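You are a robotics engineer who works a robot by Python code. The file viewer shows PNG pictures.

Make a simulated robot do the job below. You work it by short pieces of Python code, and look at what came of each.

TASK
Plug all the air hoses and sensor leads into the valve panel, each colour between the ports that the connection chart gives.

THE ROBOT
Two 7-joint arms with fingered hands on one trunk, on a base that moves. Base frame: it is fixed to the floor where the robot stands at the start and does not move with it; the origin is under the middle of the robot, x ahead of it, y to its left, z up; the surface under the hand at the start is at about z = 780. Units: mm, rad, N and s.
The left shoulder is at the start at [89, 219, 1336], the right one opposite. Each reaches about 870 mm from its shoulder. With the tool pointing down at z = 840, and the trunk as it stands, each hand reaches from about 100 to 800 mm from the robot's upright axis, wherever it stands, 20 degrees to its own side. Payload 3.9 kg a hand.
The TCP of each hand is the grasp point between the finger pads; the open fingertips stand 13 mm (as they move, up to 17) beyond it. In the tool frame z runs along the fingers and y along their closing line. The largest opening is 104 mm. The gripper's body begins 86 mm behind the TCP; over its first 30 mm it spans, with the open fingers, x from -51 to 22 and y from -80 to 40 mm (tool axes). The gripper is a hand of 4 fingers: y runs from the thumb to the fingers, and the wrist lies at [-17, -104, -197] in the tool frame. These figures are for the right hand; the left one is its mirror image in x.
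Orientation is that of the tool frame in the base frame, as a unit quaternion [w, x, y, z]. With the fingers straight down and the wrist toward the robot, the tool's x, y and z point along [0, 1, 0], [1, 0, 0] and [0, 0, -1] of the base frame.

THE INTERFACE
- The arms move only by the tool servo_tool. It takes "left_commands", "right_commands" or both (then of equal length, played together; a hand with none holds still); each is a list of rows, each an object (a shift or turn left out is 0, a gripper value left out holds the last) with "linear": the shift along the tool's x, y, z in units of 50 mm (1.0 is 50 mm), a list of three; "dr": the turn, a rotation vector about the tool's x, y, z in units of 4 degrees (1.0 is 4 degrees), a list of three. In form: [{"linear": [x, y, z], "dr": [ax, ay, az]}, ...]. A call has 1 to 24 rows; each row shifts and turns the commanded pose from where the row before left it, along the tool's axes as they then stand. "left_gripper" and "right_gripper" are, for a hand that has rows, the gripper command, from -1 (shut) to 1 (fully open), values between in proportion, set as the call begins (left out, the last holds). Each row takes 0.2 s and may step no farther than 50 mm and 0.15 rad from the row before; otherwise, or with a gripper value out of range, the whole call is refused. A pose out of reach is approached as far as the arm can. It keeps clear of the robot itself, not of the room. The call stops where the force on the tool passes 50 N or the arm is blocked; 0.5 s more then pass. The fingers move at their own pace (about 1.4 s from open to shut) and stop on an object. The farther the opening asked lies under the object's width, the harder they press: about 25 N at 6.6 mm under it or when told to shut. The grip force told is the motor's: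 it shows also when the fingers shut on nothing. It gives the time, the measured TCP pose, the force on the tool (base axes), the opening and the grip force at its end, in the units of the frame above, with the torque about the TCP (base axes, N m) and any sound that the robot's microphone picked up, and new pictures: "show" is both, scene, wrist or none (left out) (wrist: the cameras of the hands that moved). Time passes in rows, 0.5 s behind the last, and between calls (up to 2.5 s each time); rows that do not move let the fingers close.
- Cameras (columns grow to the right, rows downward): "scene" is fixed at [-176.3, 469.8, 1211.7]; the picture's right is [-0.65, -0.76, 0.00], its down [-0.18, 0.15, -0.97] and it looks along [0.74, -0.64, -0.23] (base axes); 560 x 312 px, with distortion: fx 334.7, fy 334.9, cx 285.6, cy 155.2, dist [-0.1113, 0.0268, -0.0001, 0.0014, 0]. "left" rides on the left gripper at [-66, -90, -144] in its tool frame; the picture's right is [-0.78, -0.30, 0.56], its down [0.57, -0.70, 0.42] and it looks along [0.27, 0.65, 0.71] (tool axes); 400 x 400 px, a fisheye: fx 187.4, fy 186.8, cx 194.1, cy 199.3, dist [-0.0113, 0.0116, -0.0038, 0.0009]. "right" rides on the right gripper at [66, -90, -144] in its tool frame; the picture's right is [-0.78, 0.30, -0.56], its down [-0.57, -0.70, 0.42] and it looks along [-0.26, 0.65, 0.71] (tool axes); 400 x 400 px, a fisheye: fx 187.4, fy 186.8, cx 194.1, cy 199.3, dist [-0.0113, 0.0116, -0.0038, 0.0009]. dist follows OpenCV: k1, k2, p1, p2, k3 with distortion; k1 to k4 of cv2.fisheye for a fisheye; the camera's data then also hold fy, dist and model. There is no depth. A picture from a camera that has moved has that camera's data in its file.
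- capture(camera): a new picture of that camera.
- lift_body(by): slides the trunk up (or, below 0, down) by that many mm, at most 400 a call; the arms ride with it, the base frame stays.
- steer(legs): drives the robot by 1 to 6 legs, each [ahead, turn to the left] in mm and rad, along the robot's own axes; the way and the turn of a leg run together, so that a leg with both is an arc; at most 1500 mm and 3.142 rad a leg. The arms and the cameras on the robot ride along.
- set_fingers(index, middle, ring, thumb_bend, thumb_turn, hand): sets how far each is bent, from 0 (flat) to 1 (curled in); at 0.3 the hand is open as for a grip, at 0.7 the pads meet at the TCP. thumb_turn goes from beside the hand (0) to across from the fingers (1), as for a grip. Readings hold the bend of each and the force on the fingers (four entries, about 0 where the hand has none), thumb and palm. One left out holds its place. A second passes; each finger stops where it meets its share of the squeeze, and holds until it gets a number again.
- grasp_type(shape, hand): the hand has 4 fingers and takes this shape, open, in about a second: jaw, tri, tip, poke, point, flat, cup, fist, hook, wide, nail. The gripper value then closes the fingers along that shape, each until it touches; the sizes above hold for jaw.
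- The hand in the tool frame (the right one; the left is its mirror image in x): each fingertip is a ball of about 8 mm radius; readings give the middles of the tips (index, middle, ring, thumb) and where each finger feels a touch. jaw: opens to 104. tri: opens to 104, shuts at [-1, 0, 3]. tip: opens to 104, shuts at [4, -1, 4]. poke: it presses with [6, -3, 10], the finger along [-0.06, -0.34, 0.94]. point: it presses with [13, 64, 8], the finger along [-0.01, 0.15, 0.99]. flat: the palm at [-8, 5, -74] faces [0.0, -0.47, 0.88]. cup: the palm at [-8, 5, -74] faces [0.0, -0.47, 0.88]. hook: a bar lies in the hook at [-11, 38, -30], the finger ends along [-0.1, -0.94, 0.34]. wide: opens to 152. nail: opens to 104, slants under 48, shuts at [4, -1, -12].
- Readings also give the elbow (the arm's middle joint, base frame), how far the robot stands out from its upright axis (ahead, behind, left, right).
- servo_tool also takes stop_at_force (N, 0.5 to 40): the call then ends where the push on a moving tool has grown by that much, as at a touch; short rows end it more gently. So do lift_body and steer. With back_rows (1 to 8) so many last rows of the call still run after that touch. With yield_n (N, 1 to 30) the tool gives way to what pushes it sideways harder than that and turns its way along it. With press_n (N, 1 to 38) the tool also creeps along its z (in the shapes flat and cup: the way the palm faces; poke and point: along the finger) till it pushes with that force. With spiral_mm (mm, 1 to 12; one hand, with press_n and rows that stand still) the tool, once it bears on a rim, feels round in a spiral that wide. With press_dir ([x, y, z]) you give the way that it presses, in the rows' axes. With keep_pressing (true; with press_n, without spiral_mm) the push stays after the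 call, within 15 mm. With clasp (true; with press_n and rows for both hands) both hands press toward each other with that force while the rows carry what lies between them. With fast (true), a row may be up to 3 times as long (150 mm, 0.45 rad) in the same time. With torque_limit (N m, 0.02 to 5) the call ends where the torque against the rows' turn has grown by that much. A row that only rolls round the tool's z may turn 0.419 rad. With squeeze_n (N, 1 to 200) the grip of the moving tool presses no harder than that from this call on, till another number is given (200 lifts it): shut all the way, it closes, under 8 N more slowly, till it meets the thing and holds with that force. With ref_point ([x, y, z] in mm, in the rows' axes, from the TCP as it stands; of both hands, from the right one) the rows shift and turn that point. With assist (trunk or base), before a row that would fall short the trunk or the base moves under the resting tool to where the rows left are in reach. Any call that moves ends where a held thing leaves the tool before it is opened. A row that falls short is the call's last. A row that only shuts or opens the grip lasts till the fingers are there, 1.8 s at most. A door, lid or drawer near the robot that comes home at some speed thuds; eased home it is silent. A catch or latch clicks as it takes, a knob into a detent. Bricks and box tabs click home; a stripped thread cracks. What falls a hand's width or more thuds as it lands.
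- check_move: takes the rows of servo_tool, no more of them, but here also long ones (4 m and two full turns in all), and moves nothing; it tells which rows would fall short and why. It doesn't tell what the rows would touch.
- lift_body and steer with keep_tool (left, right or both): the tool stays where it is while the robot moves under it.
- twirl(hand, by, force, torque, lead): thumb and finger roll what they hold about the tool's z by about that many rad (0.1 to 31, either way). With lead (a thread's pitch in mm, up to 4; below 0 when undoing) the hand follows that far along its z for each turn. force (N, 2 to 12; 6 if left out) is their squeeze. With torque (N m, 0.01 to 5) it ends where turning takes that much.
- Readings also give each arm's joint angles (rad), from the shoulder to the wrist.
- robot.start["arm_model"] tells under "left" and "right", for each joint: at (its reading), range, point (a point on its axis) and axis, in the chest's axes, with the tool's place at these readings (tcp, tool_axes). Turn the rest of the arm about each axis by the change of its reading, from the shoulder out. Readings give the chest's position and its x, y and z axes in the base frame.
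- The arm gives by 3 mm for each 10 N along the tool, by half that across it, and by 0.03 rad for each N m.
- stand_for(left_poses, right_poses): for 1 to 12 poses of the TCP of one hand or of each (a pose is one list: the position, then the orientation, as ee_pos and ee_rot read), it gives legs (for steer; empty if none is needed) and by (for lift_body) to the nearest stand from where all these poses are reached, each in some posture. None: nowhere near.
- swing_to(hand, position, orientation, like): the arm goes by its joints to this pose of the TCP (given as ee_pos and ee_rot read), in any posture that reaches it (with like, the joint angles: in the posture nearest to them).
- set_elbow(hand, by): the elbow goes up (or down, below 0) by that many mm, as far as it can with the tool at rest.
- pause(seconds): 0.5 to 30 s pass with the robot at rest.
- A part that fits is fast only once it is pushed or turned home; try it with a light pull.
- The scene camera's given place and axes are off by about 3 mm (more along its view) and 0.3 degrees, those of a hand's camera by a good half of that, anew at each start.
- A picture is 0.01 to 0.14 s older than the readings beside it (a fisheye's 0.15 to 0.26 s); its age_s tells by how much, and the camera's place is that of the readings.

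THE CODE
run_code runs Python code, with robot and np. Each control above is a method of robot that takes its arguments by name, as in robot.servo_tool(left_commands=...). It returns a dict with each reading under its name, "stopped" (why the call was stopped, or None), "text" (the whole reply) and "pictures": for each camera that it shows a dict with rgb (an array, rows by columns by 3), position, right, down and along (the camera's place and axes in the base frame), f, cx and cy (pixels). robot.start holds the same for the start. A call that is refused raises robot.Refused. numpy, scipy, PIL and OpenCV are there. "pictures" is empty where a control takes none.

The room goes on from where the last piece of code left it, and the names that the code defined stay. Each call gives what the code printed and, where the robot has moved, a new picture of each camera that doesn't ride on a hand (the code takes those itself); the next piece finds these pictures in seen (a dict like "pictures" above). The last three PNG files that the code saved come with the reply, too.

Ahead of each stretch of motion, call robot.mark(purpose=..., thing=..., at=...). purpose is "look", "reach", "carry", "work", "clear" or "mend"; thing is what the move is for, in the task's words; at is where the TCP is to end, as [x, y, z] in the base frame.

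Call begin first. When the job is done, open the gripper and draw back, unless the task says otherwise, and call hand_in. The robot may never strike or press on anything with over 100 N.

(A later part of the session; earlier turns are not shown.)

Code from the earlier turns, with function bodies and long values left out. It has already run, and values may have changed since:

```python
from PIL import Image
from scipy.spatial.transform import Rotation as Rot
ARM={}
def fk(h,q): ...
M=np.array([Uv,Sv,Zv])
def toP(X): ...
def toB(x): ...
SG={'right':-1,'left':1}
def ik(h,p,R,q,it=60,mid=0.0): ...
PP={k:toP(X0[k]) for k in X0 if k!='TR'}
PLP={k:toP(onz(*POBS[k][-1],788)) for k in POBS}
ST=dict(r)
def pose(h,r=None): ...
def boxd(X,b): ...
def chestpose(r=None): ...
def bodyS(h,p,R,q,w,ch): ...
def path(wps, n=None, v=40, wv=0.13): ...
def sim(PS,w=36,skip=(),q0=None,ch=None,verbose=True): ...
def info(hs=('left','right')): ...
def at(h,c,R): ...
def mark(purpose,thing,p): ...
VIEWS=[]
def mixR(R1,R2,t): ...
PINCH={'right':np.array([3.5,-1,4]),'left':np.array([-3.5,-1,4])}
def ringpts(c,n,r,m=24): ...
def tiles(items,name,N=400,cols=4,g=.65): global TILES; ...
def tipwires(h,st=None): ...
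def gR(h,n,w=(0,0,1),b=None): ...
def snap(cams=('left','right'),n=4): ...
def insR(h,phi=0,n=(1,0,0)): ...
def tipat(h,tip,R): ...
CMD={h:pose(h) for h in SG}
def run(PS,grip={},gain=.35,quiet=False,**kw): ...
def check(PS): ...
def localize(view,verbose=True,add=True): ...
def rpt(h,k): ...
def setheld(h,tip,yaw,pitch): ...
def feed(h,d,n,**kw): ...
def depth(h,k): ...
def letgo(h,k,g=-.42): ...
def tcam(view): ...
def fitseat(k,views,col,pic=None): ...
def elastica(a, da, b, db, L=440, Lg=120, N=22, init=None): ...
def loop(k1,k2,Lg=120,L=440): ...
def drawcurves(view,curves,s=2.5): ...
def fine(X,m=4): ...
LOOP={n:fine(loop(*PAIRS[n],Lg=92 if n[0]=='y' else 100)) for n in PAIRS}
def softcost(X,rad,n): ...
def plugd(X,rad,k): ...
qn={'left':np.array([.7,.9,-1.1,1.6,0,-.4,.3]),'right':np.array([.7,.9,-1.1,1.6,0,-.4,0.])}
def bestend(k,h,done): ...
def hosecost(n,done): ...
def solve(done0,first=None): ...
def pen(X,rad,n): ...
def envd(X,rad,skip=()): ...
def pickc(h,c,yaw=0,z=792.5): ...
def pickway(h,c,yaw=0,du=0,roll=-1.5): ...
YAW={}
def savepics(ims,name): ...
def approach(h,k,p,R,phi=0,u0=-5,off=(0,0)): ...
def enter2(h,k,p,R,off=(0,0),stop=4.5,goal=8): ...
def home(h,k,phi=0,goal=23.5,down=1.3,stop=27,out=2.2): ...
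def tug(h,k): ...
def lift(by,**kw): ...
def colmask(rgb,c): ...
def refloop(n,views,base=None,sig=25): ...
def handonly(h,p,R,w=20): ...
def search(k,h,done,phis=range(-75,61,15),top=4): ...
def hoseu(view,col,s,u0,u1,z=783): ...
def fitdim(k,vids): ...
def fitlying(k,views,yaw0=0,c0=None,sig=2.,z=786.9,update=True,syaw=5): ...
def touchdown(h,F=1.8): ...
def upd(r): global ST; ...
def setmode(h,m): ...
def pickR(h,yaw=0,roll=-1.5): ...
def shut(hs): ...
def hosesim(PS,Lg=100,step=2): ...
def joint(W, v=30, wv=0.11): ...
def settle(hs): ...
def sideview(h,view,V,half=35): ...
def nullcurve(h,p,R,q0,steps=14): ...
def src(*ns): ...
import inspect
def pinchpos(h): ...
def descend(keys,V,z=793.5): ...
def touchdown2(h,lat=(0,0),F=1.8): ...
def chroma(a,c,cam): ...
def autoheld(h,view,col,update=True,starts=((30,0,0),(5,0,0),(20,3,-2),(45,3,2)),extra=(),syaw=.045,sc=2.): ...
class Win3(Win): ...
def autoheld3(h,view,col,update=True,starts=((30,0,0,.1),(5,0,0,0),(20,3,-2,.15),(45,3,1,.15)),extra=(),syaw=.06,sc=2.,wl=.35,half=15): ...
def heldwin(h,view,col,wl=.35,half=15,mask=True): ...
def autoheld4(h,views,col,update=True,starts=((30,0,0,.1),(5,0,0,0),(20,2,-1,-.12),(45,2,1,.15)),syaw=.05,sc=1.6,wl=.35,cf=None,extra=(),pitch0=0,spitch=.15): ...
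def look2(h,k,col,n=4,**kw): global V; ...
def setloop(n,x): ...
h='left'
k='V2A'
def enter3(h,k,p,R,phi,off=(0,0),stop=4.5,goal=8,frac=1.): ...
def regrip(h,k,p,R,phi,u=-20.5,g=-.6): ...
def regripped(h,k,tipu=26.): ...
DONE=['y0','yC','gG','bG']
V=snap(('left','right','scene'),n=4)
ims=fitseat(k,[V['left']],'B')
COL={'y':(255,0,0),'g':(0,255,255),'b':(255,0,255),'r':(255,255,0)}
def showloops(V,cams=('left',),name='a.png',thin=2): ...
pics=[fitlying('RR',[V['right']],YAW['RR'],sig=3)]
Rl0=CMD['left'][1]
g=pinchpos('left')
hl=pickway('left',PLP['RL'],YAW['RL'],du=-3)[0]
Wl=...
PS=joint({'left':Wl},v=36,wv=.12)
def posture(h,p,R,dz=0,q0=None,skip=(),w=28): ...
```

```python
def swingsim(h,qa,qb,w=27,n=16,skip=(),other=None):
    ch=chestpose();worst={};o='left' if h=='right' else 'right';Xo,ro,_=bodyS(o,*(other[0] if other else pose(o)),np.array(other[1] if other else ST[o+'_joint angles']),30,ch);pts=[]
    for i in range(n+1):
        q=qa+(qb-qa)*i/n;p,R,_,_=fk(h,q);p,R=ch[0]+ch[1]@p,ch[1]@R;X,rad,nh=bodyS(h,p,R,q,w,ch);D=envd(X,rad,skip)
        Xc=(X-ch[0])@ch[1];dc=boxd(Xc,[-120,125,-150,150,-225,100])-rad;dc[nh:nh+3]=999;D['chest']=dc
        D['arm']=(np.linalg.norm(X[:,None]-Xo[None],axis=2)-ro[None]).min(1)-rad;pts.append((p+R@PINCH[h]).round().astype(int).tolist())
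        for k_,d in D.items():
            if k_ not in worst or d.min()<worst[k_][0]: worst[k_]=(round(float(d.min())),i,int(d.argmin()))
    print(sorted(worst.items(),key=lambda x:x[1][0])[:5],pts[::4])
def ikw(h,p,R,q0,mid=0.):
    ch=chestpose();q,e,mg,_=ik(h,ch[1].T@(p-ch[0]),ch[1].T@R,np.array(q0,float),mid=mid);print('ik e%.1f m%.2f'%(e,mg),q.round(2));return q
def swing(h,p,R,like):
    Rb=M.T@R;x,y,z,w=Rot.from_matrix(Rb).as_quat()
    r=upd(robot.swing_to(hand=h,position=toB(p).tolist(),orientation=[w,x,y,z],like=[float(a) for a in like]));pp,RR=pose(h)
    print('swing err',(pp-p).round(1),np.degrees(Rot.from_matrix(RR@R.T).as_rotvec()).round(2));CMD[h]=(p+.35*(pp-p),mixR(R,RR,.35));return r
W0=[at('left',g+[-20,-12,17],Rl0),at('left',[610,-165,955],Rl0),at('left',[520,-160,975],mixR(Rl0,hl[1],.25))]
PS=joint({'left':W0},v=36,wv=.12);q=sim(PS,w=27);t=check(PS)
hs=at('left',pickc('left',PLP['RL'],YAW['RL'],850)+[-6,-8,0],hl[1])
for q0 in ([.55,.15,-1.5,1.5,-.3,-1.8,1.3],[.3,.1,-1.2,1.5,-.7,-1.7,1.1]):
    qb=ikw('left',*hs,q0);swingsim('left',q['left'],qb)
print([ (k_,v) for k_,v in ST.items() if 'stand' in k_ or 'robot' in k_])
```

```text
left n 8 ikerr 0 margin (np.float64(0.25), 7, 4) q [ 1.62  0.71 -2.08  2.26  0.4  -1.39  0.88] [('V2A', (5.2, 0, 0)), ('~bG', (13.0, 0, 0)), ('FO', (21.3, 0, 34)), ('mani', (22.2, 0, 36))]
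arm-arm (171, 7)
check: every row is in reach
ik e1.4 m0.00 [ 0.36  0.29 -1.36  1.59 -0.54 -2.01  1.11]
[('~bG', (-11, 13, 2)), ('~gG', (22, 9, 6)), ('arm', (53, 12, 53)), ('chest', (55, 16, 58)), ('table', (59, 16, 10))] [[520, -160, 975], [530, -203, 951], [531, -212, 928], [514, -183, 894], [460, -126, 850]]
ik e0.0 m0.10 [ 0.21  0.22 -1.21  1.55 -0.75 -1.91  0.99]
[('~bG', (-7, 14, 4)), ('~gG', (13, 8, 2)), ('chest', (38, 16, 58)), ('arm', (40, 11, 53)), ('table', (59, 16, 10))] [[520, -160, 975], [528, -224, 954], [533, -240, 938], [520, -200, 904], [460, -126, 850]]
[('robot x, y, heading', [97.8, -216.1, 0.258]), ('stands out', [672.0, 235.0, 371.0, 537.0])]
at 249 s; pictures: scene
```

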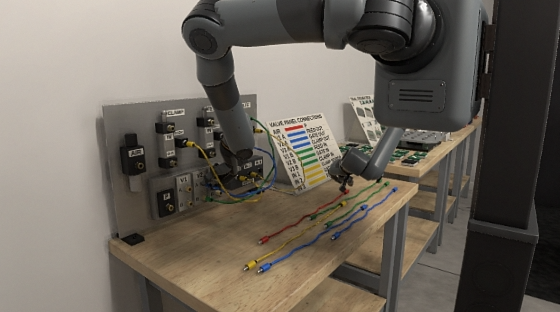

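```python
hl=pickway('left',PLP['RL'],YAW['RL'],du=-2)[0];hl=(hl[0]+[0,0,-5],hl[1])
Wl=[at('left',g+[-20,-12,17],Rl0),at('left',[600,-160,958],Rl0),at('left',[505,-125,945],mixR(Rl0,hl[1],.3)),at('left',[462,-112,870],mixR(Rl0,hl[1],.75)),hl]
PS=joint({'left':Wl},v=36,wv=.12);sim(PS,w=27);t=check(PS)
if 'every row' in t:
    mark('reach','both plugs of the red air hose',hl[0])
    r=run(PS,grip={'left':-.5});info()
    V=snap(('left','right','scene'),n=4);localize(V['left']);localize(V['right'])
    pics=[fitlying('RL',[V['left']],YAW['RL'],sig=3),fitlying('RR',[V['right']],YAW['RR'],sig=3)]
    savepics(pics,'a.png')
    Image.fromarray(np.hstack([np.array(Image.fromarray(V[c]['rgb']).resize((700,700),Image.LANCZOS)) for c in ('left','right')])).save('b.png')
```

```text
left n 18 ikerr 10 margin (np.float64(0.0), 15, 6) q [ 1.08  0.29 -2.03  1.68  0.51 -2.01  1.88] [('V2A', (5.7, 0, 0)), ('~bG', (13.4, 0, 0)), ('FO', (21.3, 0, 34)), ('mani', (22.8, 0, 36))]
arm-arm (55, 17)
check: every row is in reach
left end err [ 0.3 -1.4 -0.3] [-0.03 -0.16 -0.01]
left pinch [ 464.  -126.9  819.7] F [-0.4  0.8  0.7] w 25.8 gf 0.0 tips [-8.5, 20.0, 4.3] [0.4, -21.6, 2.5] ff [0.0, 0.0, 0.1, 0.0, 0.0, 0.0] q [ 1.1   0.28 -2.05  1.69  0.54 -2.01  1.9 ]
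right pinch [ 467.4 -585.4  824.9] F [0.1 0.6 0.3] w 28.0 gf 0.1 tips [8.7, 20.0, 3.9] [0.0, -22.2, 2.2] ff [0.0, 0.1, 0.0, 0.0, 0.1, 0.0] q [ 0.56  1.13 -1.69  1.96 -0.16 -1.73  1.61]
loc v142 [-0.26 -0.13  0.62  0.07 -0.11 -0.02] {'FI': [0.6, -1.5], 'FO': [0.1, -1.6], 'V1B': [-0.2, -1.1], 'V3A': [0.2, -1.2], 'V3B': [0.1, -1.0]} rms 0.3
loc v143 [0. 0. 0. 0. 0. 0.] {} rms 0.0
RL [ 466.5 -115.1  786.2] moved [ 0.6 -0.  -0.7] yaw 1.3 cost 98
RR [ 465.3 -592.4  786.2] moved [ 0.1 -0.2 -0.7] yaw -0.1 cost 66
at 253 s; pictures: scene, a.png, b.png
```

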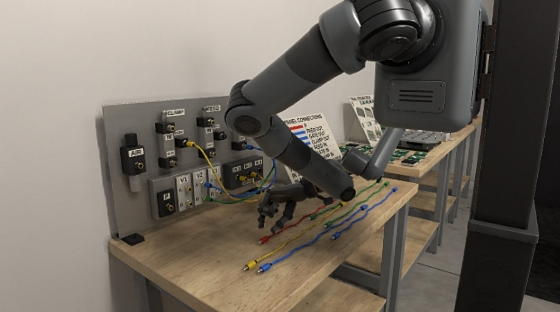

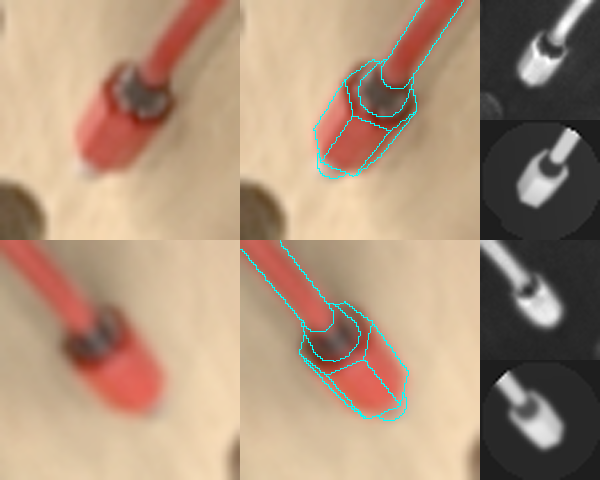

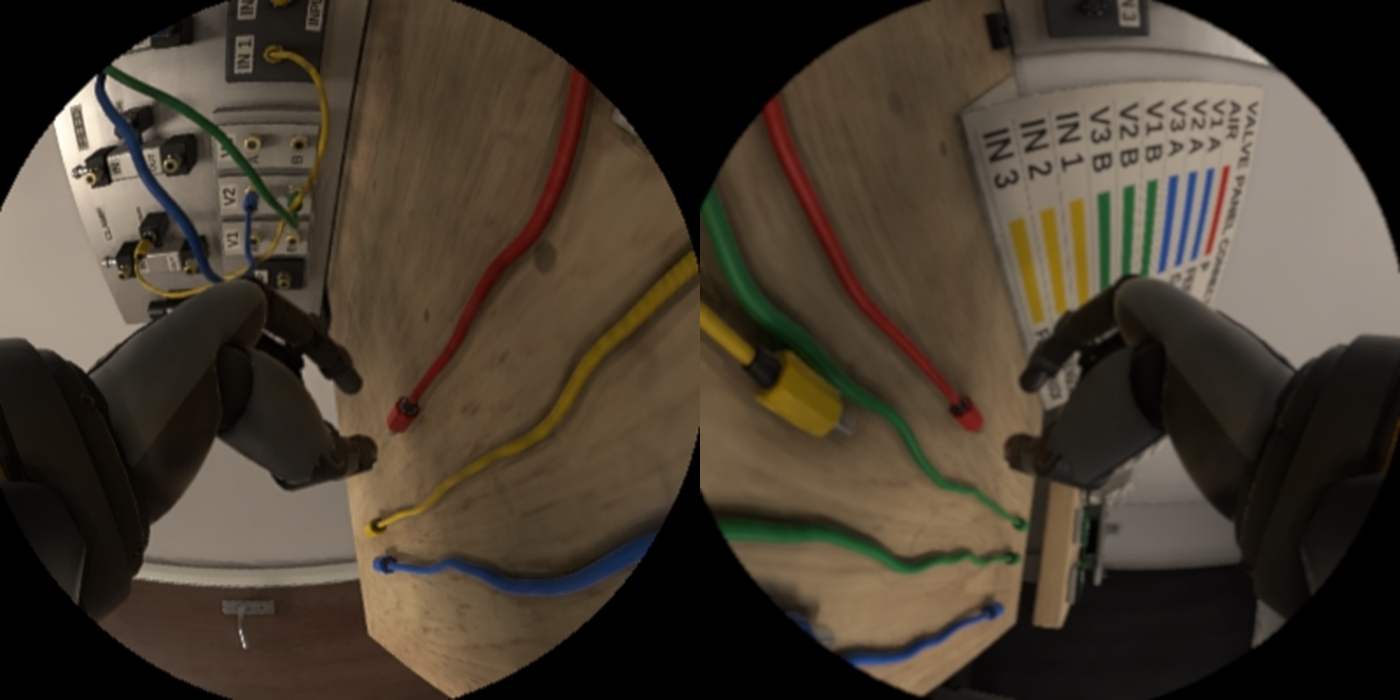

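```python
def pickdown(keys,V,z=794):
    PS=descend(keys,V,z);r=run(PS,gain=0);hs=['left' if k_[-1]=='L' else 'right' for k_ in keys]
    V2=snap(hs,n=3);pics=[];lat={}
    for key,hh in zip(keys,hs):
        old,oy=PLP[key].copy(),YAW[key];pics.append(fitlying(key,[V2[hh]],YAW[key],sig=2));p,R=pose(hh)
        lat[hh]=(pickc(hh,PLP[key],oy)-(p+R@PINCH[hh]))[:2];print(hh,'lat',lat[hh].round(1));YAW[key]=oy
    savepics(pics,'a.png');return lat
mark('reach','both plugs of the red air hose',at('left',pickc('left',PLP['RL'],0,790),CMD['left'][1])[0])
lat=pickdown(['RL','RR'],V)
if max(np.abs(v).max() for v in lat.values())<4:
    for hh in ('right','left'): touchdown2(hh,lat[hh]*.8)
    zs=[min(t[2] for t in tipwires(hh)) for hh in SG]
    if max(zs)<791:
        shut(['left','right']);ok=settle(['left','right']);print(ok)
        V=snap(('left','right'),n=3);ws=[autoheld4(hh,[V[hh]],'R')[0] for hh in ('left','right')];savepics([w.pic(300) for w in ws],'b.png')
```

```text
left end err [-1.1  0.2  0.1] [-0.04 -0.24 -0.17]
right end err [ 2.4 -1.8  0.4] [0.23 0.01 0.19]
RL [ 464.1 -117.4  785.7] moved [-2.5 -2.4 -1.2] yaw 1.7 cost 145
left lat [-1.4 -3.6]
RR [ 464.6 -593.7  786.4] moved [-0.6 -1.3 -0.5] yaw -0.1 cost 100
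right lat [-1.2 -2. ]
>> stopped in row 5 (right hand): the force on the tool changed by as much as was asked; the commanded pose now lies on the row's line, as far along as the tool got
right pinch [ 463.5 -590.5  790.2] F [0.4 0.7 1.5] w 25.3 gf 0.0 tips [8.7, 20.0, 3.9] [-0.1, -21.9, 2.5] ff [0.0, 0.1, 0.1, 0.0, 1.5, 0.1] q [ 0.53  1.07 -1.7   1.84 -0.19 -1.67  1.64]
[[485.0, -590.7, 790.1], [442.2, -589.0, 790.5]]
>> stopped in row 5 (left hand): the force on the tool changed by as much as was asked; the commanded pose now lies on the row's line, as far along as the tool got
left pinch [ 463.5 -119.6  790.3] F [-0.7 -0.   2.6] w 25.7 gf 0.0 tips [-8.5, 20.0, 4.3] [0.8, -22.5, 3.2] ff [0.0, 0.1, 0.1, 0.0, 1.9, 0.0] q [ 1.05  0.25 -2.09  1.6   0.51 -1.95  1.9 ]
[[485.0, -119.6, 790.0], [441.5, -119.6, 790.5]]
left pinch [ 465.  -119.8  789.8] F [ 1.4 -0.2  2.3] w 8.4 gf 24.9 tips [-8.2, 9.9, 3.8] [4.5, -11.3, 0.8] ff [25.9, 0.1, 0.1, 0.1, 22.9, 0.1] q [ 1.05  0.25 -2.09  1.6   0.51 -1.95  1.9 ]
right pinch [ 463.3 -590.9  790. ] F [-0.4  0.2 -0.3] w 12.3 gf 11.2 tips [8.1, 12.9, 3.8] [-1.1, -11.0, 2.0] ff [11.3, 0.1, 0.1, 0.0, 10.8, 0.0] q [ 0.53  1.07 -1.7   1.84 -0.19 -1.67  1.64]
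left touch [[-5.3, 7.1, 4.3], None, None, [2.4, -6.2, 1.8]]
right touch [[6.4, 7.8, 4.0], None, None, [1.0, -6.1, 2.3]]
left pinch [ 464.8 -120.   791.8] F [0.  0.2 0.7] w 8.4 gf 11.1 tips [-7.6, 10.5, 3.1] [-1.5, -13.9, 3.4] ff [11.2, 0.0, 0.1, 0.0, 11.3, 0.0] q [ 1.06  0.26 -2.09  1.61  0.51 -1.95  1.9 ]
right pinch [ 463.4 -590.7  793.1] F [0.4 0.7 0.1] w 12.2 gf 11.3 tips [8.1, 12.9, 3.8] [-1.4, -12.3, 1.8] ff [10.7, 0.0, 0.0, 0.1, 10.6, 0.1] q [ 0.53  1.08 -1.7   1.85 -0.19 -1.67  1.64]
left touch [[-6.2, 6.5, 4.4], None, None, [-2.7, -9.2, 2.5]]
right touch [[5.9, 8.0, 2.8], None, None, [1.4, -5.4, 2.8]]
True
left [147] c [ 3.7  0.5 -2.9] yaw -3.9 pitch 0.7 roll 35 tip [29.7 -1.3 -2.5] cost 97 | touch [[0.1, -7.8, -0.7], [-1.3, 8.3, 0.1]] | alt [(97, [29.4, -1.6, -3.1]), (97, [29.0, -1.3, -2.8]), (107, [29.3, -1.3, -4.8])]
right [148] c [ 1.5  1.4 -2.6] yaw 4.1 pitch 1.3 roll 27 tip [27.4  3.3 -2.1] cost 93 | touch [[-0.6, 9.2, 0.9], [0.3, -4.9, 1.6]] | alt [(94, [27.1, 2.7, -2.0]), (96, [27.3, 2.4, -3.4]), (96, [26.8, 2.3, -3.3])]
at 260 s; pictures: scene, a.png, b.png
```

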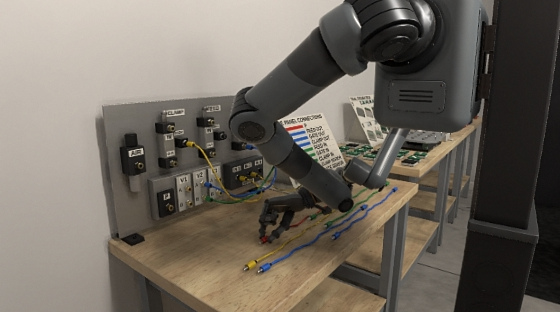

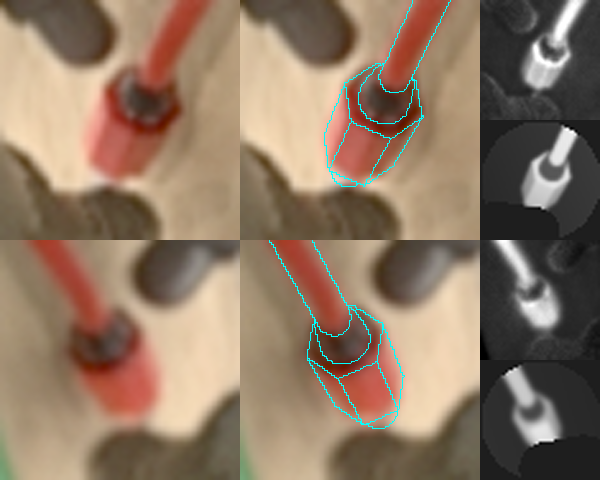

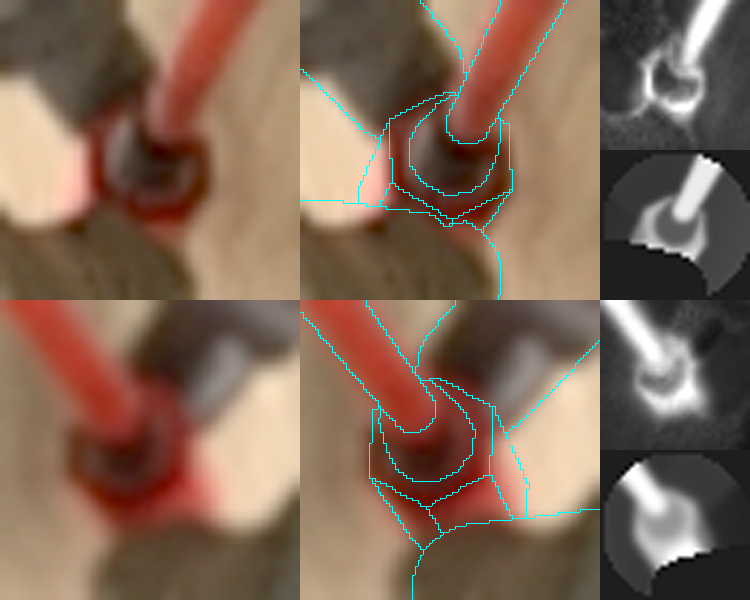

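```python
setheld('left',[29,-.8,-1.2],-2,4);setheld('right',[27.5,2,-1.2],2,3)
Rl0,Rr0=CMD['left'][1],CMD['right'][1];Rl1=insR('left',0);Rr1=insR('right',-27);A=PP['AIR']
Wl=[at('left',[465,-116,822],Rl0),at('left',[475,-70,885],mixR(Rl0,Rl1,.3)),at('left',[525,20,945],mixR(Rl0,Rl1,.7)),at('left',[610,72,985],Rl1),tipat('left',A+[-8,0,0],Rl1)]
Wr=[at('right',[463,-584,826],Rr0),at('right',[465,-505,905],mixR(Rr0,Rr1,.25)),at('right',[478,-340,985],mixR(Rr0,Rr1,.65)),at('right',[515,-180,1005],mixR(Rr0,Rr1,.95)),at('right',[545,-100,1000],Rr1)]
PS=joint({'left':Wl,'right':Wr},v=36,wv=.115)
sim(PS,w=12,skip=('AIR',));t=check(PS);X=hosesim(PS)
```

```text
left n 19 ikerr 66 margin (np.float64(0.0), 7, 3) q [ 1.88  1.17 -2.57  1.48 -2.05 -0.62  3.  ] [('table', (19.0, 0, 10)), ('~bG', (26.6, 1, 9)), ('air', (40.1, 18, 36)), ('~gG', (77.5, 0, 9))]
right n 19 ikerr 0 margin (np.float64(0.07), 10, 4) q [ 1.25  0.44 -1.6   1.95  0.31 -1.31  0.3 ] [('table', (21.1, 0, 10)), ('chest', (46.4, 8, 67)), ('~yC', (58.2, 18, 0)), ('~bG', (62.8, 12, 0))]
arm-arm (67, 0)
check: every row is in reach
0:d436 low[458, -332, 783] 2:d426 low[449, -333, 793] 4:d410 low[432, -278, 813] 6:d394 low[418, -240, 836] 8:d376 low[411, -194, 859] 10:d353 low[410, -145, 877] 12:d323 low[417, -95, 888] 14:d289 low[429, -62, 895] 16:d249 low[457, -15, 892] 18:d223 low[491, 18, 885] 18:d223 low[491, 18, 885]
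at 260 s; pictures: scene
```

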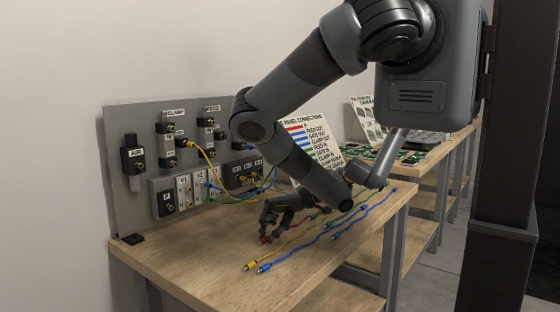

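```python
for ph in (-30,-40,-50):
    Rl1=insR('left',ph)
    Wl=[at('left',[466,-117,828],Rl0),at('left',[480,-70,890],mixR(Rl0,Rl1,.3)),at('left',[530,20,945],mixR(Rl0,Rl1,.7)),at('left',[612,72,985],Rl1),tipat('left',A+[-8,0,0],Rl1)]
    Wr=[at('right',[465,-588,830],Rr0),at('right',[475,-520,905],mixR(Rr0,Rr1,.22)),at('right',[488,-365,980],mixR(Rr0,Rr1,.62)),at('right',[515,-215,1005],mixR(Rr0,Rr1,.95)),at('right',[550,-130,1000],Rr1)]
    PS=joint({'left':Wl,'right':Wr},v=36,wv=.115);print(ph)
    sim(PS,w=12,skip=('AIR',))
X=hosesim(PS)
```

```text
-30
left n 19 ikerr 0 margin (np.float64(0.0), 1, 6) q [ 1.69  1.36 -2.31  1.74 -0.53 -0.05  0.99] [('table', (21.3, 0, 10)), ('~bG', (23.1, 1, 9)), ('air', (40.7, 18, 0)), ('Ccyl', (58.6, 18, 36))]
right n 19 ikerr 0 margin (np.float64(0.08), 10, 4) q [ 1.25  0.54 -1.62  2.02  0.29 -1.28  0.31] [('table', (22.0, 0, 10)), ('~bG', (57.6, 13, 0)), ('chest', (58.3, 9, 67)), ('~gG', (62.3, 12, 0))]
arm-arm (68, 0)
-40
left n 19 ikerr 0 margin (np.float64(0.0), 1, 6) q [ 1.85  1.24 -2.51  1.86 -0.04 -0.27  0.52] [('table', (21.5, 0, 10)), ('~bG', (22.8, 1, 9)), ('air', (40.7, 18, 0)), ('Ccyl', (53.4, 18, 36))]
right n 19 ikerr 0 margin (np.float64(0.08), 10, 4) q [ 1.25  0.54 -1.62  2.02  0.29 -1.28  0.31] [('table', (22.3, 0, 10)), ('~bG', (57.4, 13, 0)), ('chest', (58.2, 9, 67)), ('~gG', (62.8, 12, 0))]
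arm-arm (68, 0)
-50
left n 20 ikerr 1 margin (np.float64(0.0), 1, 6) q [ 1.88  1.15 -2.53  1.92  0.21 -0.45  0.26] [('table', (21.0, 0, 10)), ('~bG', (22.6, 1, 9)), ('air', (40.7, 19, 0)), ('Ccyl', (49.7, 19, 36))]
right n 20 ikerr 0 margin (np.float64(0.08), 11, 4) q [ 1.25  0.54 -1.62  2.02  0.29 -1.28  0.31] [('table', (21.7, 0, 10)), ('~bG', (58.0, 14, 0)), ('chest', (58.1, 9, 67)), ('~gG', (61.8, 13, 0))]
arm-arm (68, 0)
0:d438 low[460, -354, 783] 2:d436 low[456, -341, 802] 4:d427 low[448, -292, 822] 6:d417 low[440, -259, 841] 8:d404 low[433, -219, 860] 10:d387 low[430, -175, 877] 12:d364 low[431, -129, 890] 14:d337 low[441, -79, 904] 16:d301 low[452, -51, 909] 18:d256 low[483, -9, 896] 19:d245 low[494, 1, 892]
at 260 s; pictures: none, as the robot has not moved
```

```python
Rl1=insR('left',-5)
Wl=[at('left',[466,-117,828],Rl0),at('left',[480,-70,890],mixR(Rl0,Rl1,.3)),at('left',[530,20,945],mixR(Rl0,Rl1,.7)),at('left',[612,72,985],Rl1),tipat('left',A+[-8,0,0],Rl1)]
ch=chestpose()
def elbowset(h,p,R,q0,n=40):
    ch=chestpose();pc,Rc=ch[1].T@(p-ch[0]),ch[1].T@R;q=np.array(q0,float);out=[];prev=None
    for i in range(n):
        pp,RR,P,Ax=fk(h,q);out.append((P[3][2]+ch[0][2],q.copy()));J=np.vstack([np.cross(Ax,pp-P).T/300,Ax.T]);nv=np.linalg.svd(J)[2][-1]
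        nv=nv*np.sign(nv[2]) if prev is None else nv*np.sign(nv@prev);prev=nv
        q,e,mg,P=ik(h,pc,Rc,q+.12*nv,it=20)
        if e>3: break
    return out
for cut in (0,2):
    if cut: PS1=joint({'left':Wl[:cut],'right':Wr[:cut]},v=36,wv=.115);q=sim(PS1,w=12,verbose=False)
    else: q={hh:np.array(ST[hh+'_joint angles']) for hh in SG}
    st=Wl[cut-1] if cut else CMD['left'];o=elbowset('left',*st,q['left']);print('cut',cut,'elbow now',toP(ST['left_elbow']).round())
    for z_,qq in o[::5][:6]:
        PS2={'left':path([st]+Wl[cut:],v=36,wv=.115)};qe=sim(PS2,w=12,q0={'left':qq,'right':q['right']},verbose=False);print(round(z_),qq.round(1),'->',qe['left'].round(1))
```

```text
cut 0 elbow now [ 375.    7. 1140.]
1139 [ 1.1  0.3 -2.1  1.6  0.5 -2.   1.9] -> [ 1.9  1.2 -2.6  1.5 -2.1 -0.5  3. ]
1086 [ 0.8  0.3 -1.8  1.5  0.1 -2.   1.6] -> [ 1.9  1.2 -2.6  1.5 -2.1 -0.5  3. ]
1043 [ 0.5  0.3 -1.6  1.5 -0.3 -2.   1.4] -> [ 1.9  1.2 -2.6  1.5 -2.1 -0.5  3. ]
1013 [ 0.3  0.2 -1.3  1.4 -0.6 -1.8  1.2] -> [ 0.4  1.2 -0.6  1.5 -1.   0.5  1.1]
999 [ 0.   0.1 -1.   1.3 -1.  -1.7  1. ] -> [ 0.8  1.5 -1.3  1.7 -0.1  0.2  0.5]
1004 [-0.2 -0.1 -0.7  1.3 -1.4 -1.4  0.9] -> [ 1.1  1.5 -1.7  1.8  0.7  0.1 -0.2]
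cut 2 elbow now [ 375.    7. 1140.]
1257 [ 1.4  0.6 -2.3  2.2  0.2 -1.8  1.8] -> [ 1.9  1.2 -2.6  1.5 -2.1 -0.5  3. ]
1194 [ 1.1  0.8 -2.   2.1 -0.1 -1.8  1.5] -> [ 1.9  1.2 -2.6  1.5 -2.1 -0.5  3. ]
1134 [ 0.7  0.8 -1.7  2.1 -0.3 -1.8  1.2] -> [ 1.9  1.2 -2.6  1.5 -2.1 -0.5  3. ]
1080 [ 0.4  0.8 -1.4  2.  -0.6 -1.7  0.9] -> [ 0.3  1.2 -0.5  1.5 -1.1  0.6  1.2]
1036 [ 0.1  0.6 -1.1  2.  -0.8 -1.5  0.7] -> [ 0.6  1.4 -1.1  1.6 -0.4  0.3  0.8]
1012 [-0.2  0.4 -0.9  1.9 -1.  -1.2  0.5] -> [ 0.9  1.5 -1.5  1.8  0.3  0.2  0.2]
at 260 s; pictures: none, as the robot has not moved
```

```python
PS1=joint({'left':Wl[:2],'right':Wr[:2]},v=36,wv=.115)
mark('carry','red air hose to AIR and P',Wl[-1][0])
r=run(PS1);info();ez=toP(ST['left_elbow'])[2];print(ez)
r=upd(robot.set_elbow(hand='left',by=float(1028-ez)));info();print(toP(ST['left_elbow']))
CMD['left']=((CMD['left'][0]+pose('left')[0])/2,CMD['left'][1])
PS=joint({'left':Wl[2:],'right':Wr[2:]},v=36,wv=.115);sim(PS,w=12,skip=('AIR',));t=check(PS)
```

```text
left end err [ 1.5  0.2 -1.6] [-0.09  0.09  0.12]
right end err [ 2.  -0.1 -0.8] [-0.01  0.42  0.  ]
left pinch [481.5 -69.8 888.4] F [-0.3 -0.4 -0.2] w 8.1 gf 11.3 tips [-7.6, 10.5, 3.1] [-0.2, -13.2, 3.2] ff [10.4, 0.0, 0.1, 0.1, 10.4, 0.0] q [ 1.36  0.64 -2.31  2.15  0.16 -1.79  1.76]
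right pinch [ 476.9 -520.1  904.2] F [ 0.1 -0.4  0. ] w 12.2 gf 11.1 tips [8.1, 12.9, 3.8] [0.0, -11.7, 2.3] ff [10.5, 0.0, 0.1, 0.0, 10.5, 0.0] q [ 0.66  1.22 -1.71  2.23 -0.29 -1.71  1.27]
1252.5
left pinch [481.5 -69.5 888.3] F [-0.2  0.  -0.5] w 7.1 gf 11.5 tips [-7.5, 9.6, 3.9] [1.6, -11.9, 2.1] ff [23.2, 0.0, 0.1, 0.1, 23.0, 0.1] q [ 0.05  0.59 -1.1   1.98 -0.8  -1.47  0.68]
right pinch [ 476.8 -521.5  903.3] F [-0.  -0.1  0.1] w 13.3 gf 11.2 tips [8.1, 12.9, 3.8] [0.9, -12.2, 2.1] ff [10.8, 0.1, 0.0, 0.0, 10.5, 0.0] q [ 0.68  1.23 -1.74  2.24 -0.28 -1.72  1.29]
[ 138.73526321  134.66427419 1033.4       ]
left n 14 ikerr 0 margin (np.float64(0.27), 4, 4) q [ 0.63  1.41 -1.09  1.63 -0.4   0.3   0.75] [('air', (40.1, 13, 36)), ('chest', (58.0, 0, 65)), ('~bG', (65.6, 0, 6)), ('CI', (76.7, 13, 36))]
right n 14 ikerr 0 margin (np.float64(0.08), 5, 4) q [ 1.25  0.54 -1.62  2.03  0.29 -1.28  0.31] [('chest', (57.3, 3, 67)), ('~bG', (57.9, 8, 0)), ('~gG', (61.9, 7, 0)), ('~yC', (62.9, 13, 0))]
arm-arm (131, 13)
check: every row is in reach
at 265 s; pictures: scene
```

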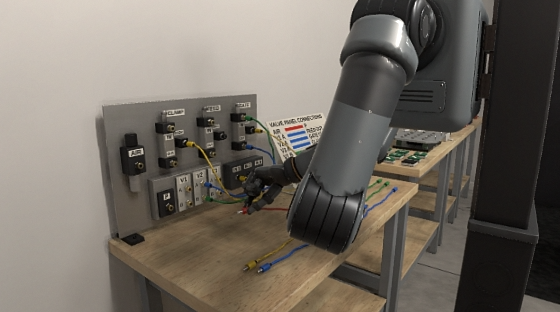

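```python
h='left';k='AIR';phi=-5
r=run(PS);info();p,R=look2(h,k,'R')
```

```text
left end err [-0.9 -0.3 -1.2] [-0.07  0.17  0.01]
right end err [ 0.1 -0.7 -0.7] [-0.04 -0.04  0.07]
left pinch [675.2  78.4 996.6] F [-0.2 -0.9 -0.1] w 9.9 gf 11.4 tips [-7.5, 9.6, 3.9] [0.2, -14.5, 1.9] ff [10.1, 0.1, 0.0, 0.0, 9.1, 0.1] q [ 0.64  1.42 -1.11  1.64 -0.37  0.29  0.73]
right pinch [ 550.1 -130.7  999.3] F [0.9 0.1 0.1] w 10.5 gf 10.6 tips [8.1, 12.9, 3.8] [-0.7, -11.9, 3.2] ff [10.8, 0.0, 0.0, 0.1, 10.6, 0.0] q [ 1.24  0.55 -1.61  2.03  0.29 -1.28  0.3 ]
loc v149 [ 0.32  0.1   1.24 -0.1  -0.03  0.02] {'CO': [-0.5, -1.9], 'P': [-0.4, -1.8], 'V1A': [-0.2, -1.9], 'V1B': [-0.2, -2.0]} rms 0.3
left [149] c [ 0.5  1.  -4.1] yaw -2.9 pitch 3.2 roll 33 tip [26.5 -0.4 -2.7] cost 99 | touch [[-0.3, -7.1, -0.8], [0.3, 8.1, -1.2]] | alt [(99, [27.0, -0.0, -1.7]), (100, [27.2, 0.1, -0.1]), (101, [27.2, -0.0, -2.6])]
tip-port [-11.2   0.2  -1.4] [ 1.    -0.014 -0.018]
at 269 s; pictures: scene, a.png
```

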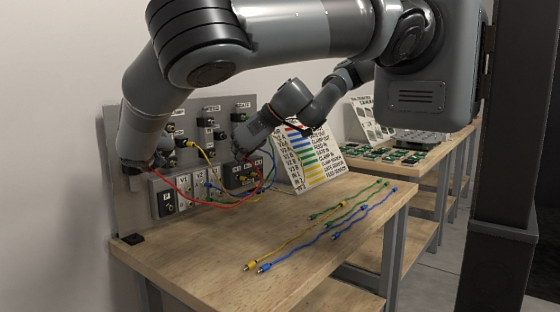

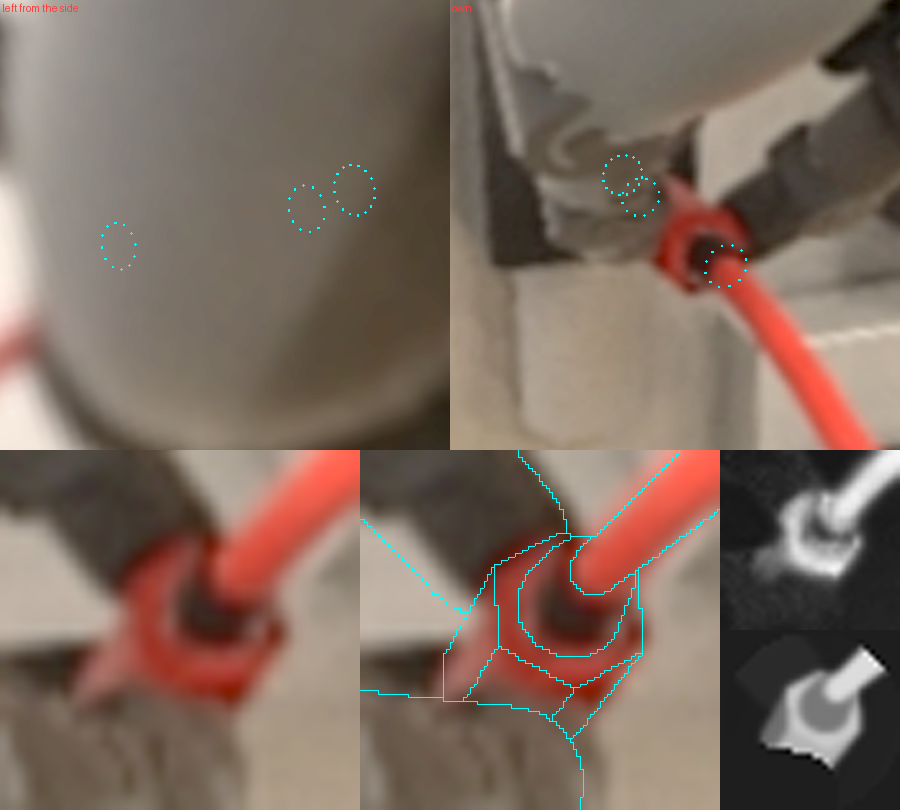

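```python
setheld(h,[27.5,-.3,-1.8],-2.5,4.8)
mark('work','red air hose plug into AIR',tipat(h,PP[k]+[13,0,0],insR(h,phi))[0])
ok=enter3(h,k,p,R,phi,frac=.5,stop=6,goal=10);print('in',ok)
```

```text
>> stopped in row 9 (left hand): the force on the tool changed by as much as was asked; the commanded pose now lies on the row's line, as far along as the tool got
left tip-port (reading) [ 3.9  1.5 -1.1] n [ 1.    -0.002  0.002] F [-2.6  0.1  0.1] T [-0.03 -0.02  0.02] gf 24.9 ff [21.8, 0.1, 0.1, 0.0, 18.8, 0.1] touch [[-5.5, 3.4, 4.2], None, None, [-0.8, -6.8, 3.7]]
in False
at 271 s; pictures: scene
```

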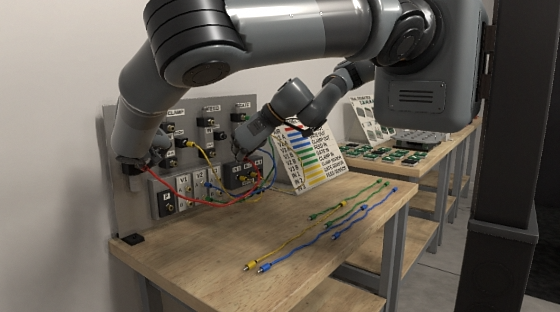

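```python
p,R=look2(h,k,'R');info([h])
```

```text
loc v151 [ 0.38 -0.03  0.56 -0.06 -0.04  0.03] {'CO': [-0.4, -0.9], 'P': [-0.3, -1.4], 'V1A': [-0.4, -1.3]} rms 0.2
left [151] c [ 0.9  1.3 -3.2] yaw -5.5 pitch 12.1 roll 62 tip [26.2 -1.1  2.2] cost 120 | touch [[-0.0, -4.7, -0.7], [1.2, 6.4, 1.1]] | alt [(211, [25.3, 3.1, -3.7]), (214, [25.6, 3.1, -3.8]), (215, [26.0, 3.1, -1.4])]
tip-port [3.4 0.2 3.5] [ 0.99  -0.063  0.123]
left pinch [689.7  79.5 997.5] F [-2.6  0.1  0.1] w 7.7 gf 24.9 tips [-7.4, 7.7, 3.2] [2.2, -10.6, 2.6] ff [21.8, 0.1, 0.1, 0.0, 18.8, 0.1] q [ 0.72  1.39 -1.17  1.58 -0.39  0.3   0.77]
at 276 s; pictures: a.png
```

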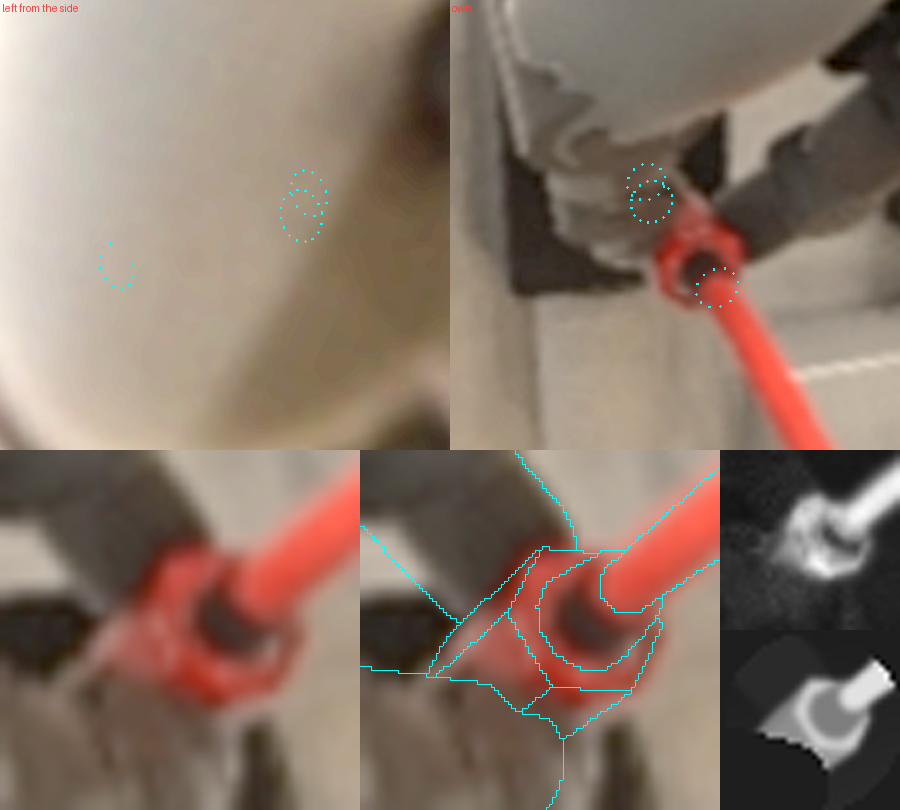

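```python
s4=inspect.getsource(autoheld4).replace("spitch=.15):","spitch=.15,port=None):").replace("        for cam2,(p2,R2),name","        if port is not None: pp_,RR_=views[-1]['true'];ex+=list((pp_+RR_@(Q.T@(c+26*n)+PINCH[h])-PP[port])[1:]/.4)\n        for cam2,(p2,R2),name")
exec(s4);SRC4=s4
st_=((55,0,0,.2),(35,0,0,.1),(65,2,-1,.1),(45,2,-1,.2))
w1=autoheld4(h,[V[h]],'R',update=False,starts=st_,syaw=.1);w2=autoheld4(h,[V[h]],'R',update=False,starts=st_,port=k,syaw=.1)
savepics([w1[0].pic(420),w2[0].pic(420)],'a.png')
tiles([(tcam(V[h]),PP[k]-[10,0,0],22,[ringpts(PP[k],[1,0,0],4.2,16),ringpts(PP[k],[1,0,0],7.5,24)],'own'),(tcam(V[h]),PP[k]-[10,0,0],22,[],'own'),(tcam(VIEWS[149]),PP[k]-[10,0,0],22,[ringpts(PP[k],[1,0,0],7.5,24)],'before')],'b.png',N=500,cols=3)
```

```text
left [151] c [ 0.4  1.5 -3.7] yaw -6.7 pitch 9.3 roll 58 tip [25.8 -1.5  0.4] cost 115 | touch [[-0.0, -4.7, -0.7], [1.2, 6.4, 1.1]] | alt [(116, [25.7, -1.8, 1.2]), (116, [25.9, -1.6, 1.8]), (213, [26.1, 5.4, -1.8])]
left [151] c [ 0.7  1.3 -4.3] yaw -6.7 pitch 7.1 roll 51 tip [26.3 -1.7 -1.1] cost 118 | touch [[-0.0, -4.7, -0.7], [1.2, 6.4, 1.1]] | alt [(120, [26.0, -1.7, -1.1]), (122, [26.4, -1.8, -1.0]), (231, [26.6, -1.3, -1.2])]
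at 276 s; pictures: a.png, b.png
```

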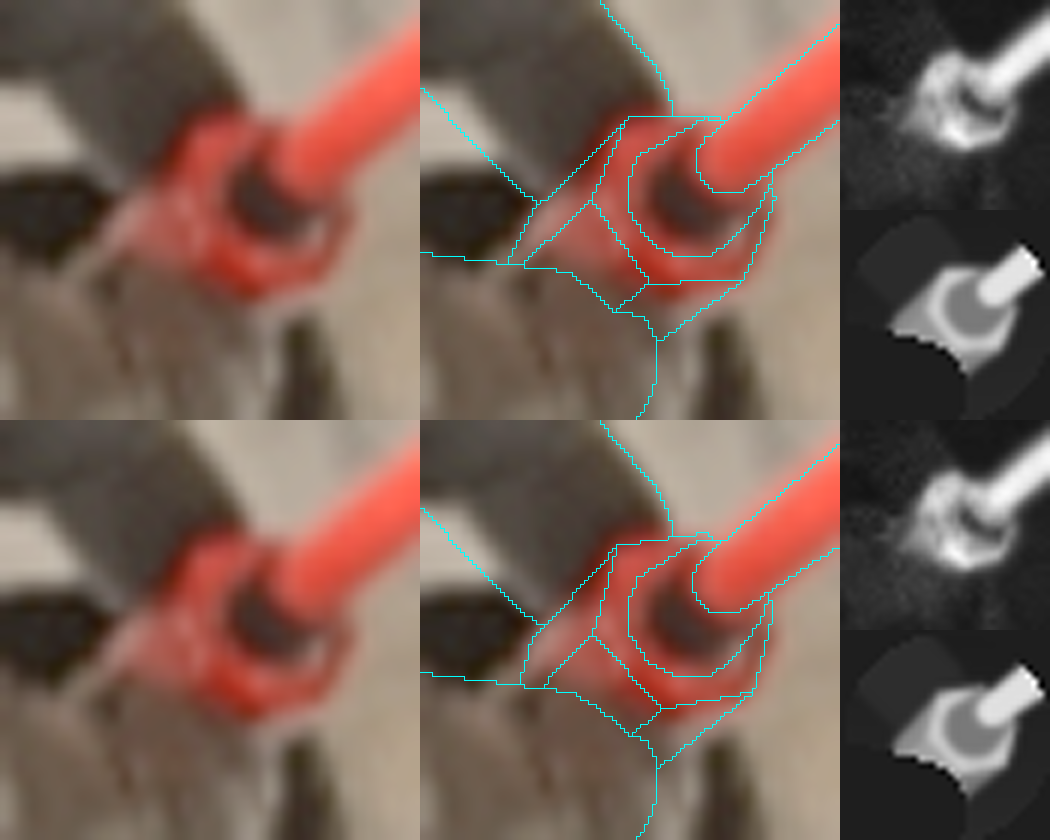

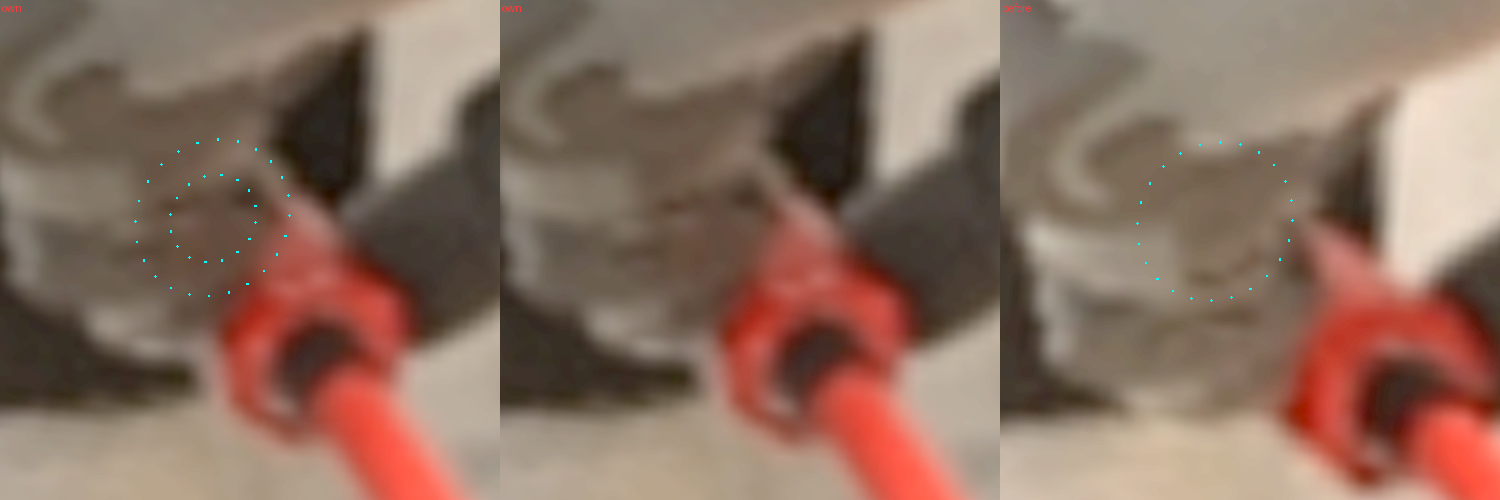

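```python
autoheld4(h,[V[h]],'R',starts=st_[:2],port=k,syaw=.1)
d0=depth(h,k);r=feed(h,[4.5,-1.6,-1.2],3,stop_at_force=4.5);rpt(h,k);print(d0,depth(h,k))
p,R=look2(h,k,'R',starts=st_,syaw=.1)
```

```text
left [151] c [ 0.3  1.3 -4.1] yaw -6.7 pitch 6.7 roll 62 tip [26.  -1.7 -1.1] cost 120 | touch [[-0.0, -4.7, -0.7], [1.2, 6.4, 1.1]] | alt [(231, [26.6, -1.3, -1.2])]
>> stopped in row 3 (left hand): the force on the tool changed by as much as was asked; the commanded pose now lies on the row's line, as far along as the tool got
left tip-port (reading) [ 2.9 -1.6 -1.1] n [ 0.997 -0.078  0.027] F [-2.2  0.5  0.7] T [-0.01  0.02  0.01] gf 24.1 ff [21.3, 0.0, 0.0, 0.0, 19.0, 0.1] touch [[-6.7, 3.9, 4.9], None, None, [-2.8, -6.9, 4.6]]
2.4973929516371527 2.8777846971076997
loc v153 [ 1.08  0.34  1.1  -0.09 -0.06  0.09] {'CO': [-1.8, -2.0], 'P': [-1.2, -2.8], 'V1A': [-1.9, -2.9]} rms 0.2
left [153] c [ 2.   1.  -4.8] yaw -5.7 pitch 9.9 roll 56 tip [27.5 -1.5 -0.3] cost 96 | touch [[-0.2, -5.4, -1.9], [0.5, 6.0, -0.9]] | alt [(96, [27.2, -2.1, -0.6]), (99, [27.2, -2.1, -1.3]), (205, [26.9, 4.1, -5.0])]
tip-port [ 5.6 -1.   0.7] [ 0.994 -0.062  0.087]
at 282 s; pictures: scene, a.png
```

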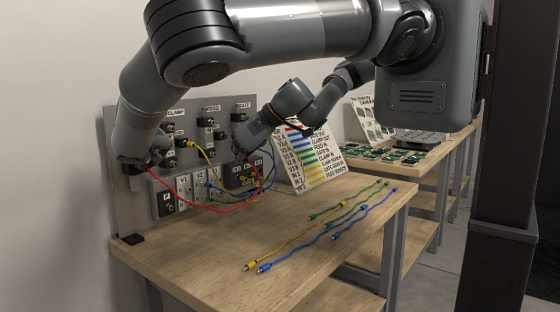

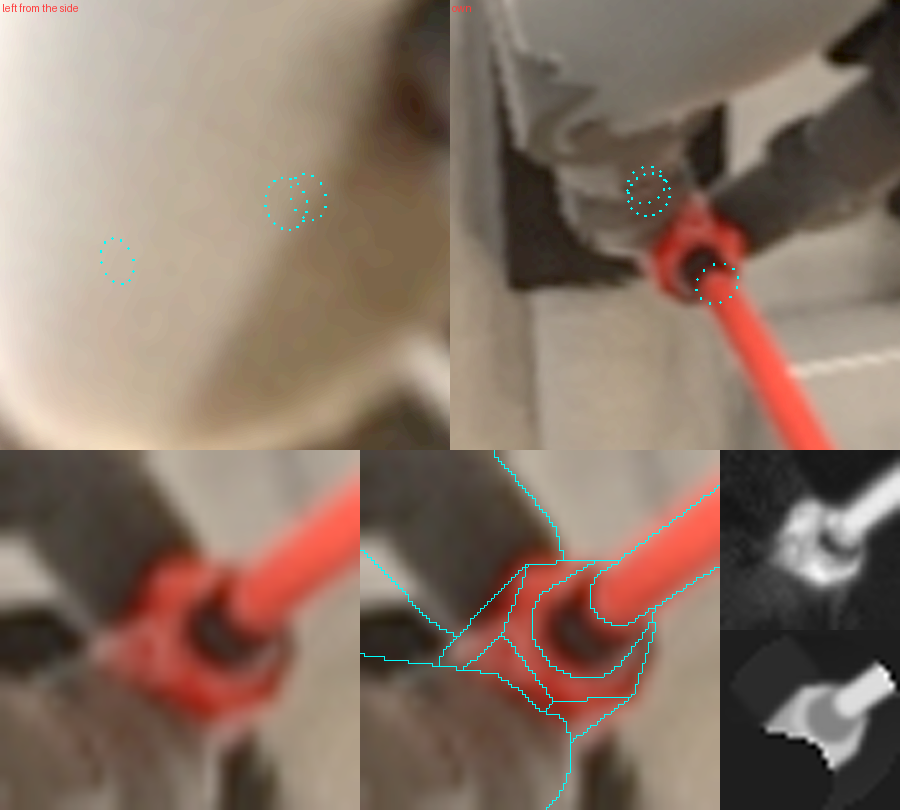

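```python
ok=home(h,k,phi,down=.5,stop=22,out=.5);print('snap',ok)
if ok: print('held',tug(h,k))
```

```text
>> heard: snap
left tip-port (reading) [14.1 -3.4  2.9] n [ 0.994 -0.067  0.081] F [-18.2   0.6   4.3] T [-0.05  0.09  0.06] gf 25.2 ff [23.6, 0.0, 0.0, 0.0, 22.6, 0.0] touch [[-6.8, 2.7, 3.7], None, None, [-2.1, -7.4, 4.4]]
snap True
left tip-port (reading) [11.7 -2.1  1.7] n [ 0.994 -0.065  0.086] F [ 2.5 -1.4  2.6] T [-0.04 -0.03  0.07] gf 25.2 ff [20.1, 0.1, 0.0, 0.0, 16.8, 0.0] touch [[-6.8, 3.0, 4.0], None, None, [-0.2, -7.2, 3.3]]
held True
at 288 s; pictures: scene
```

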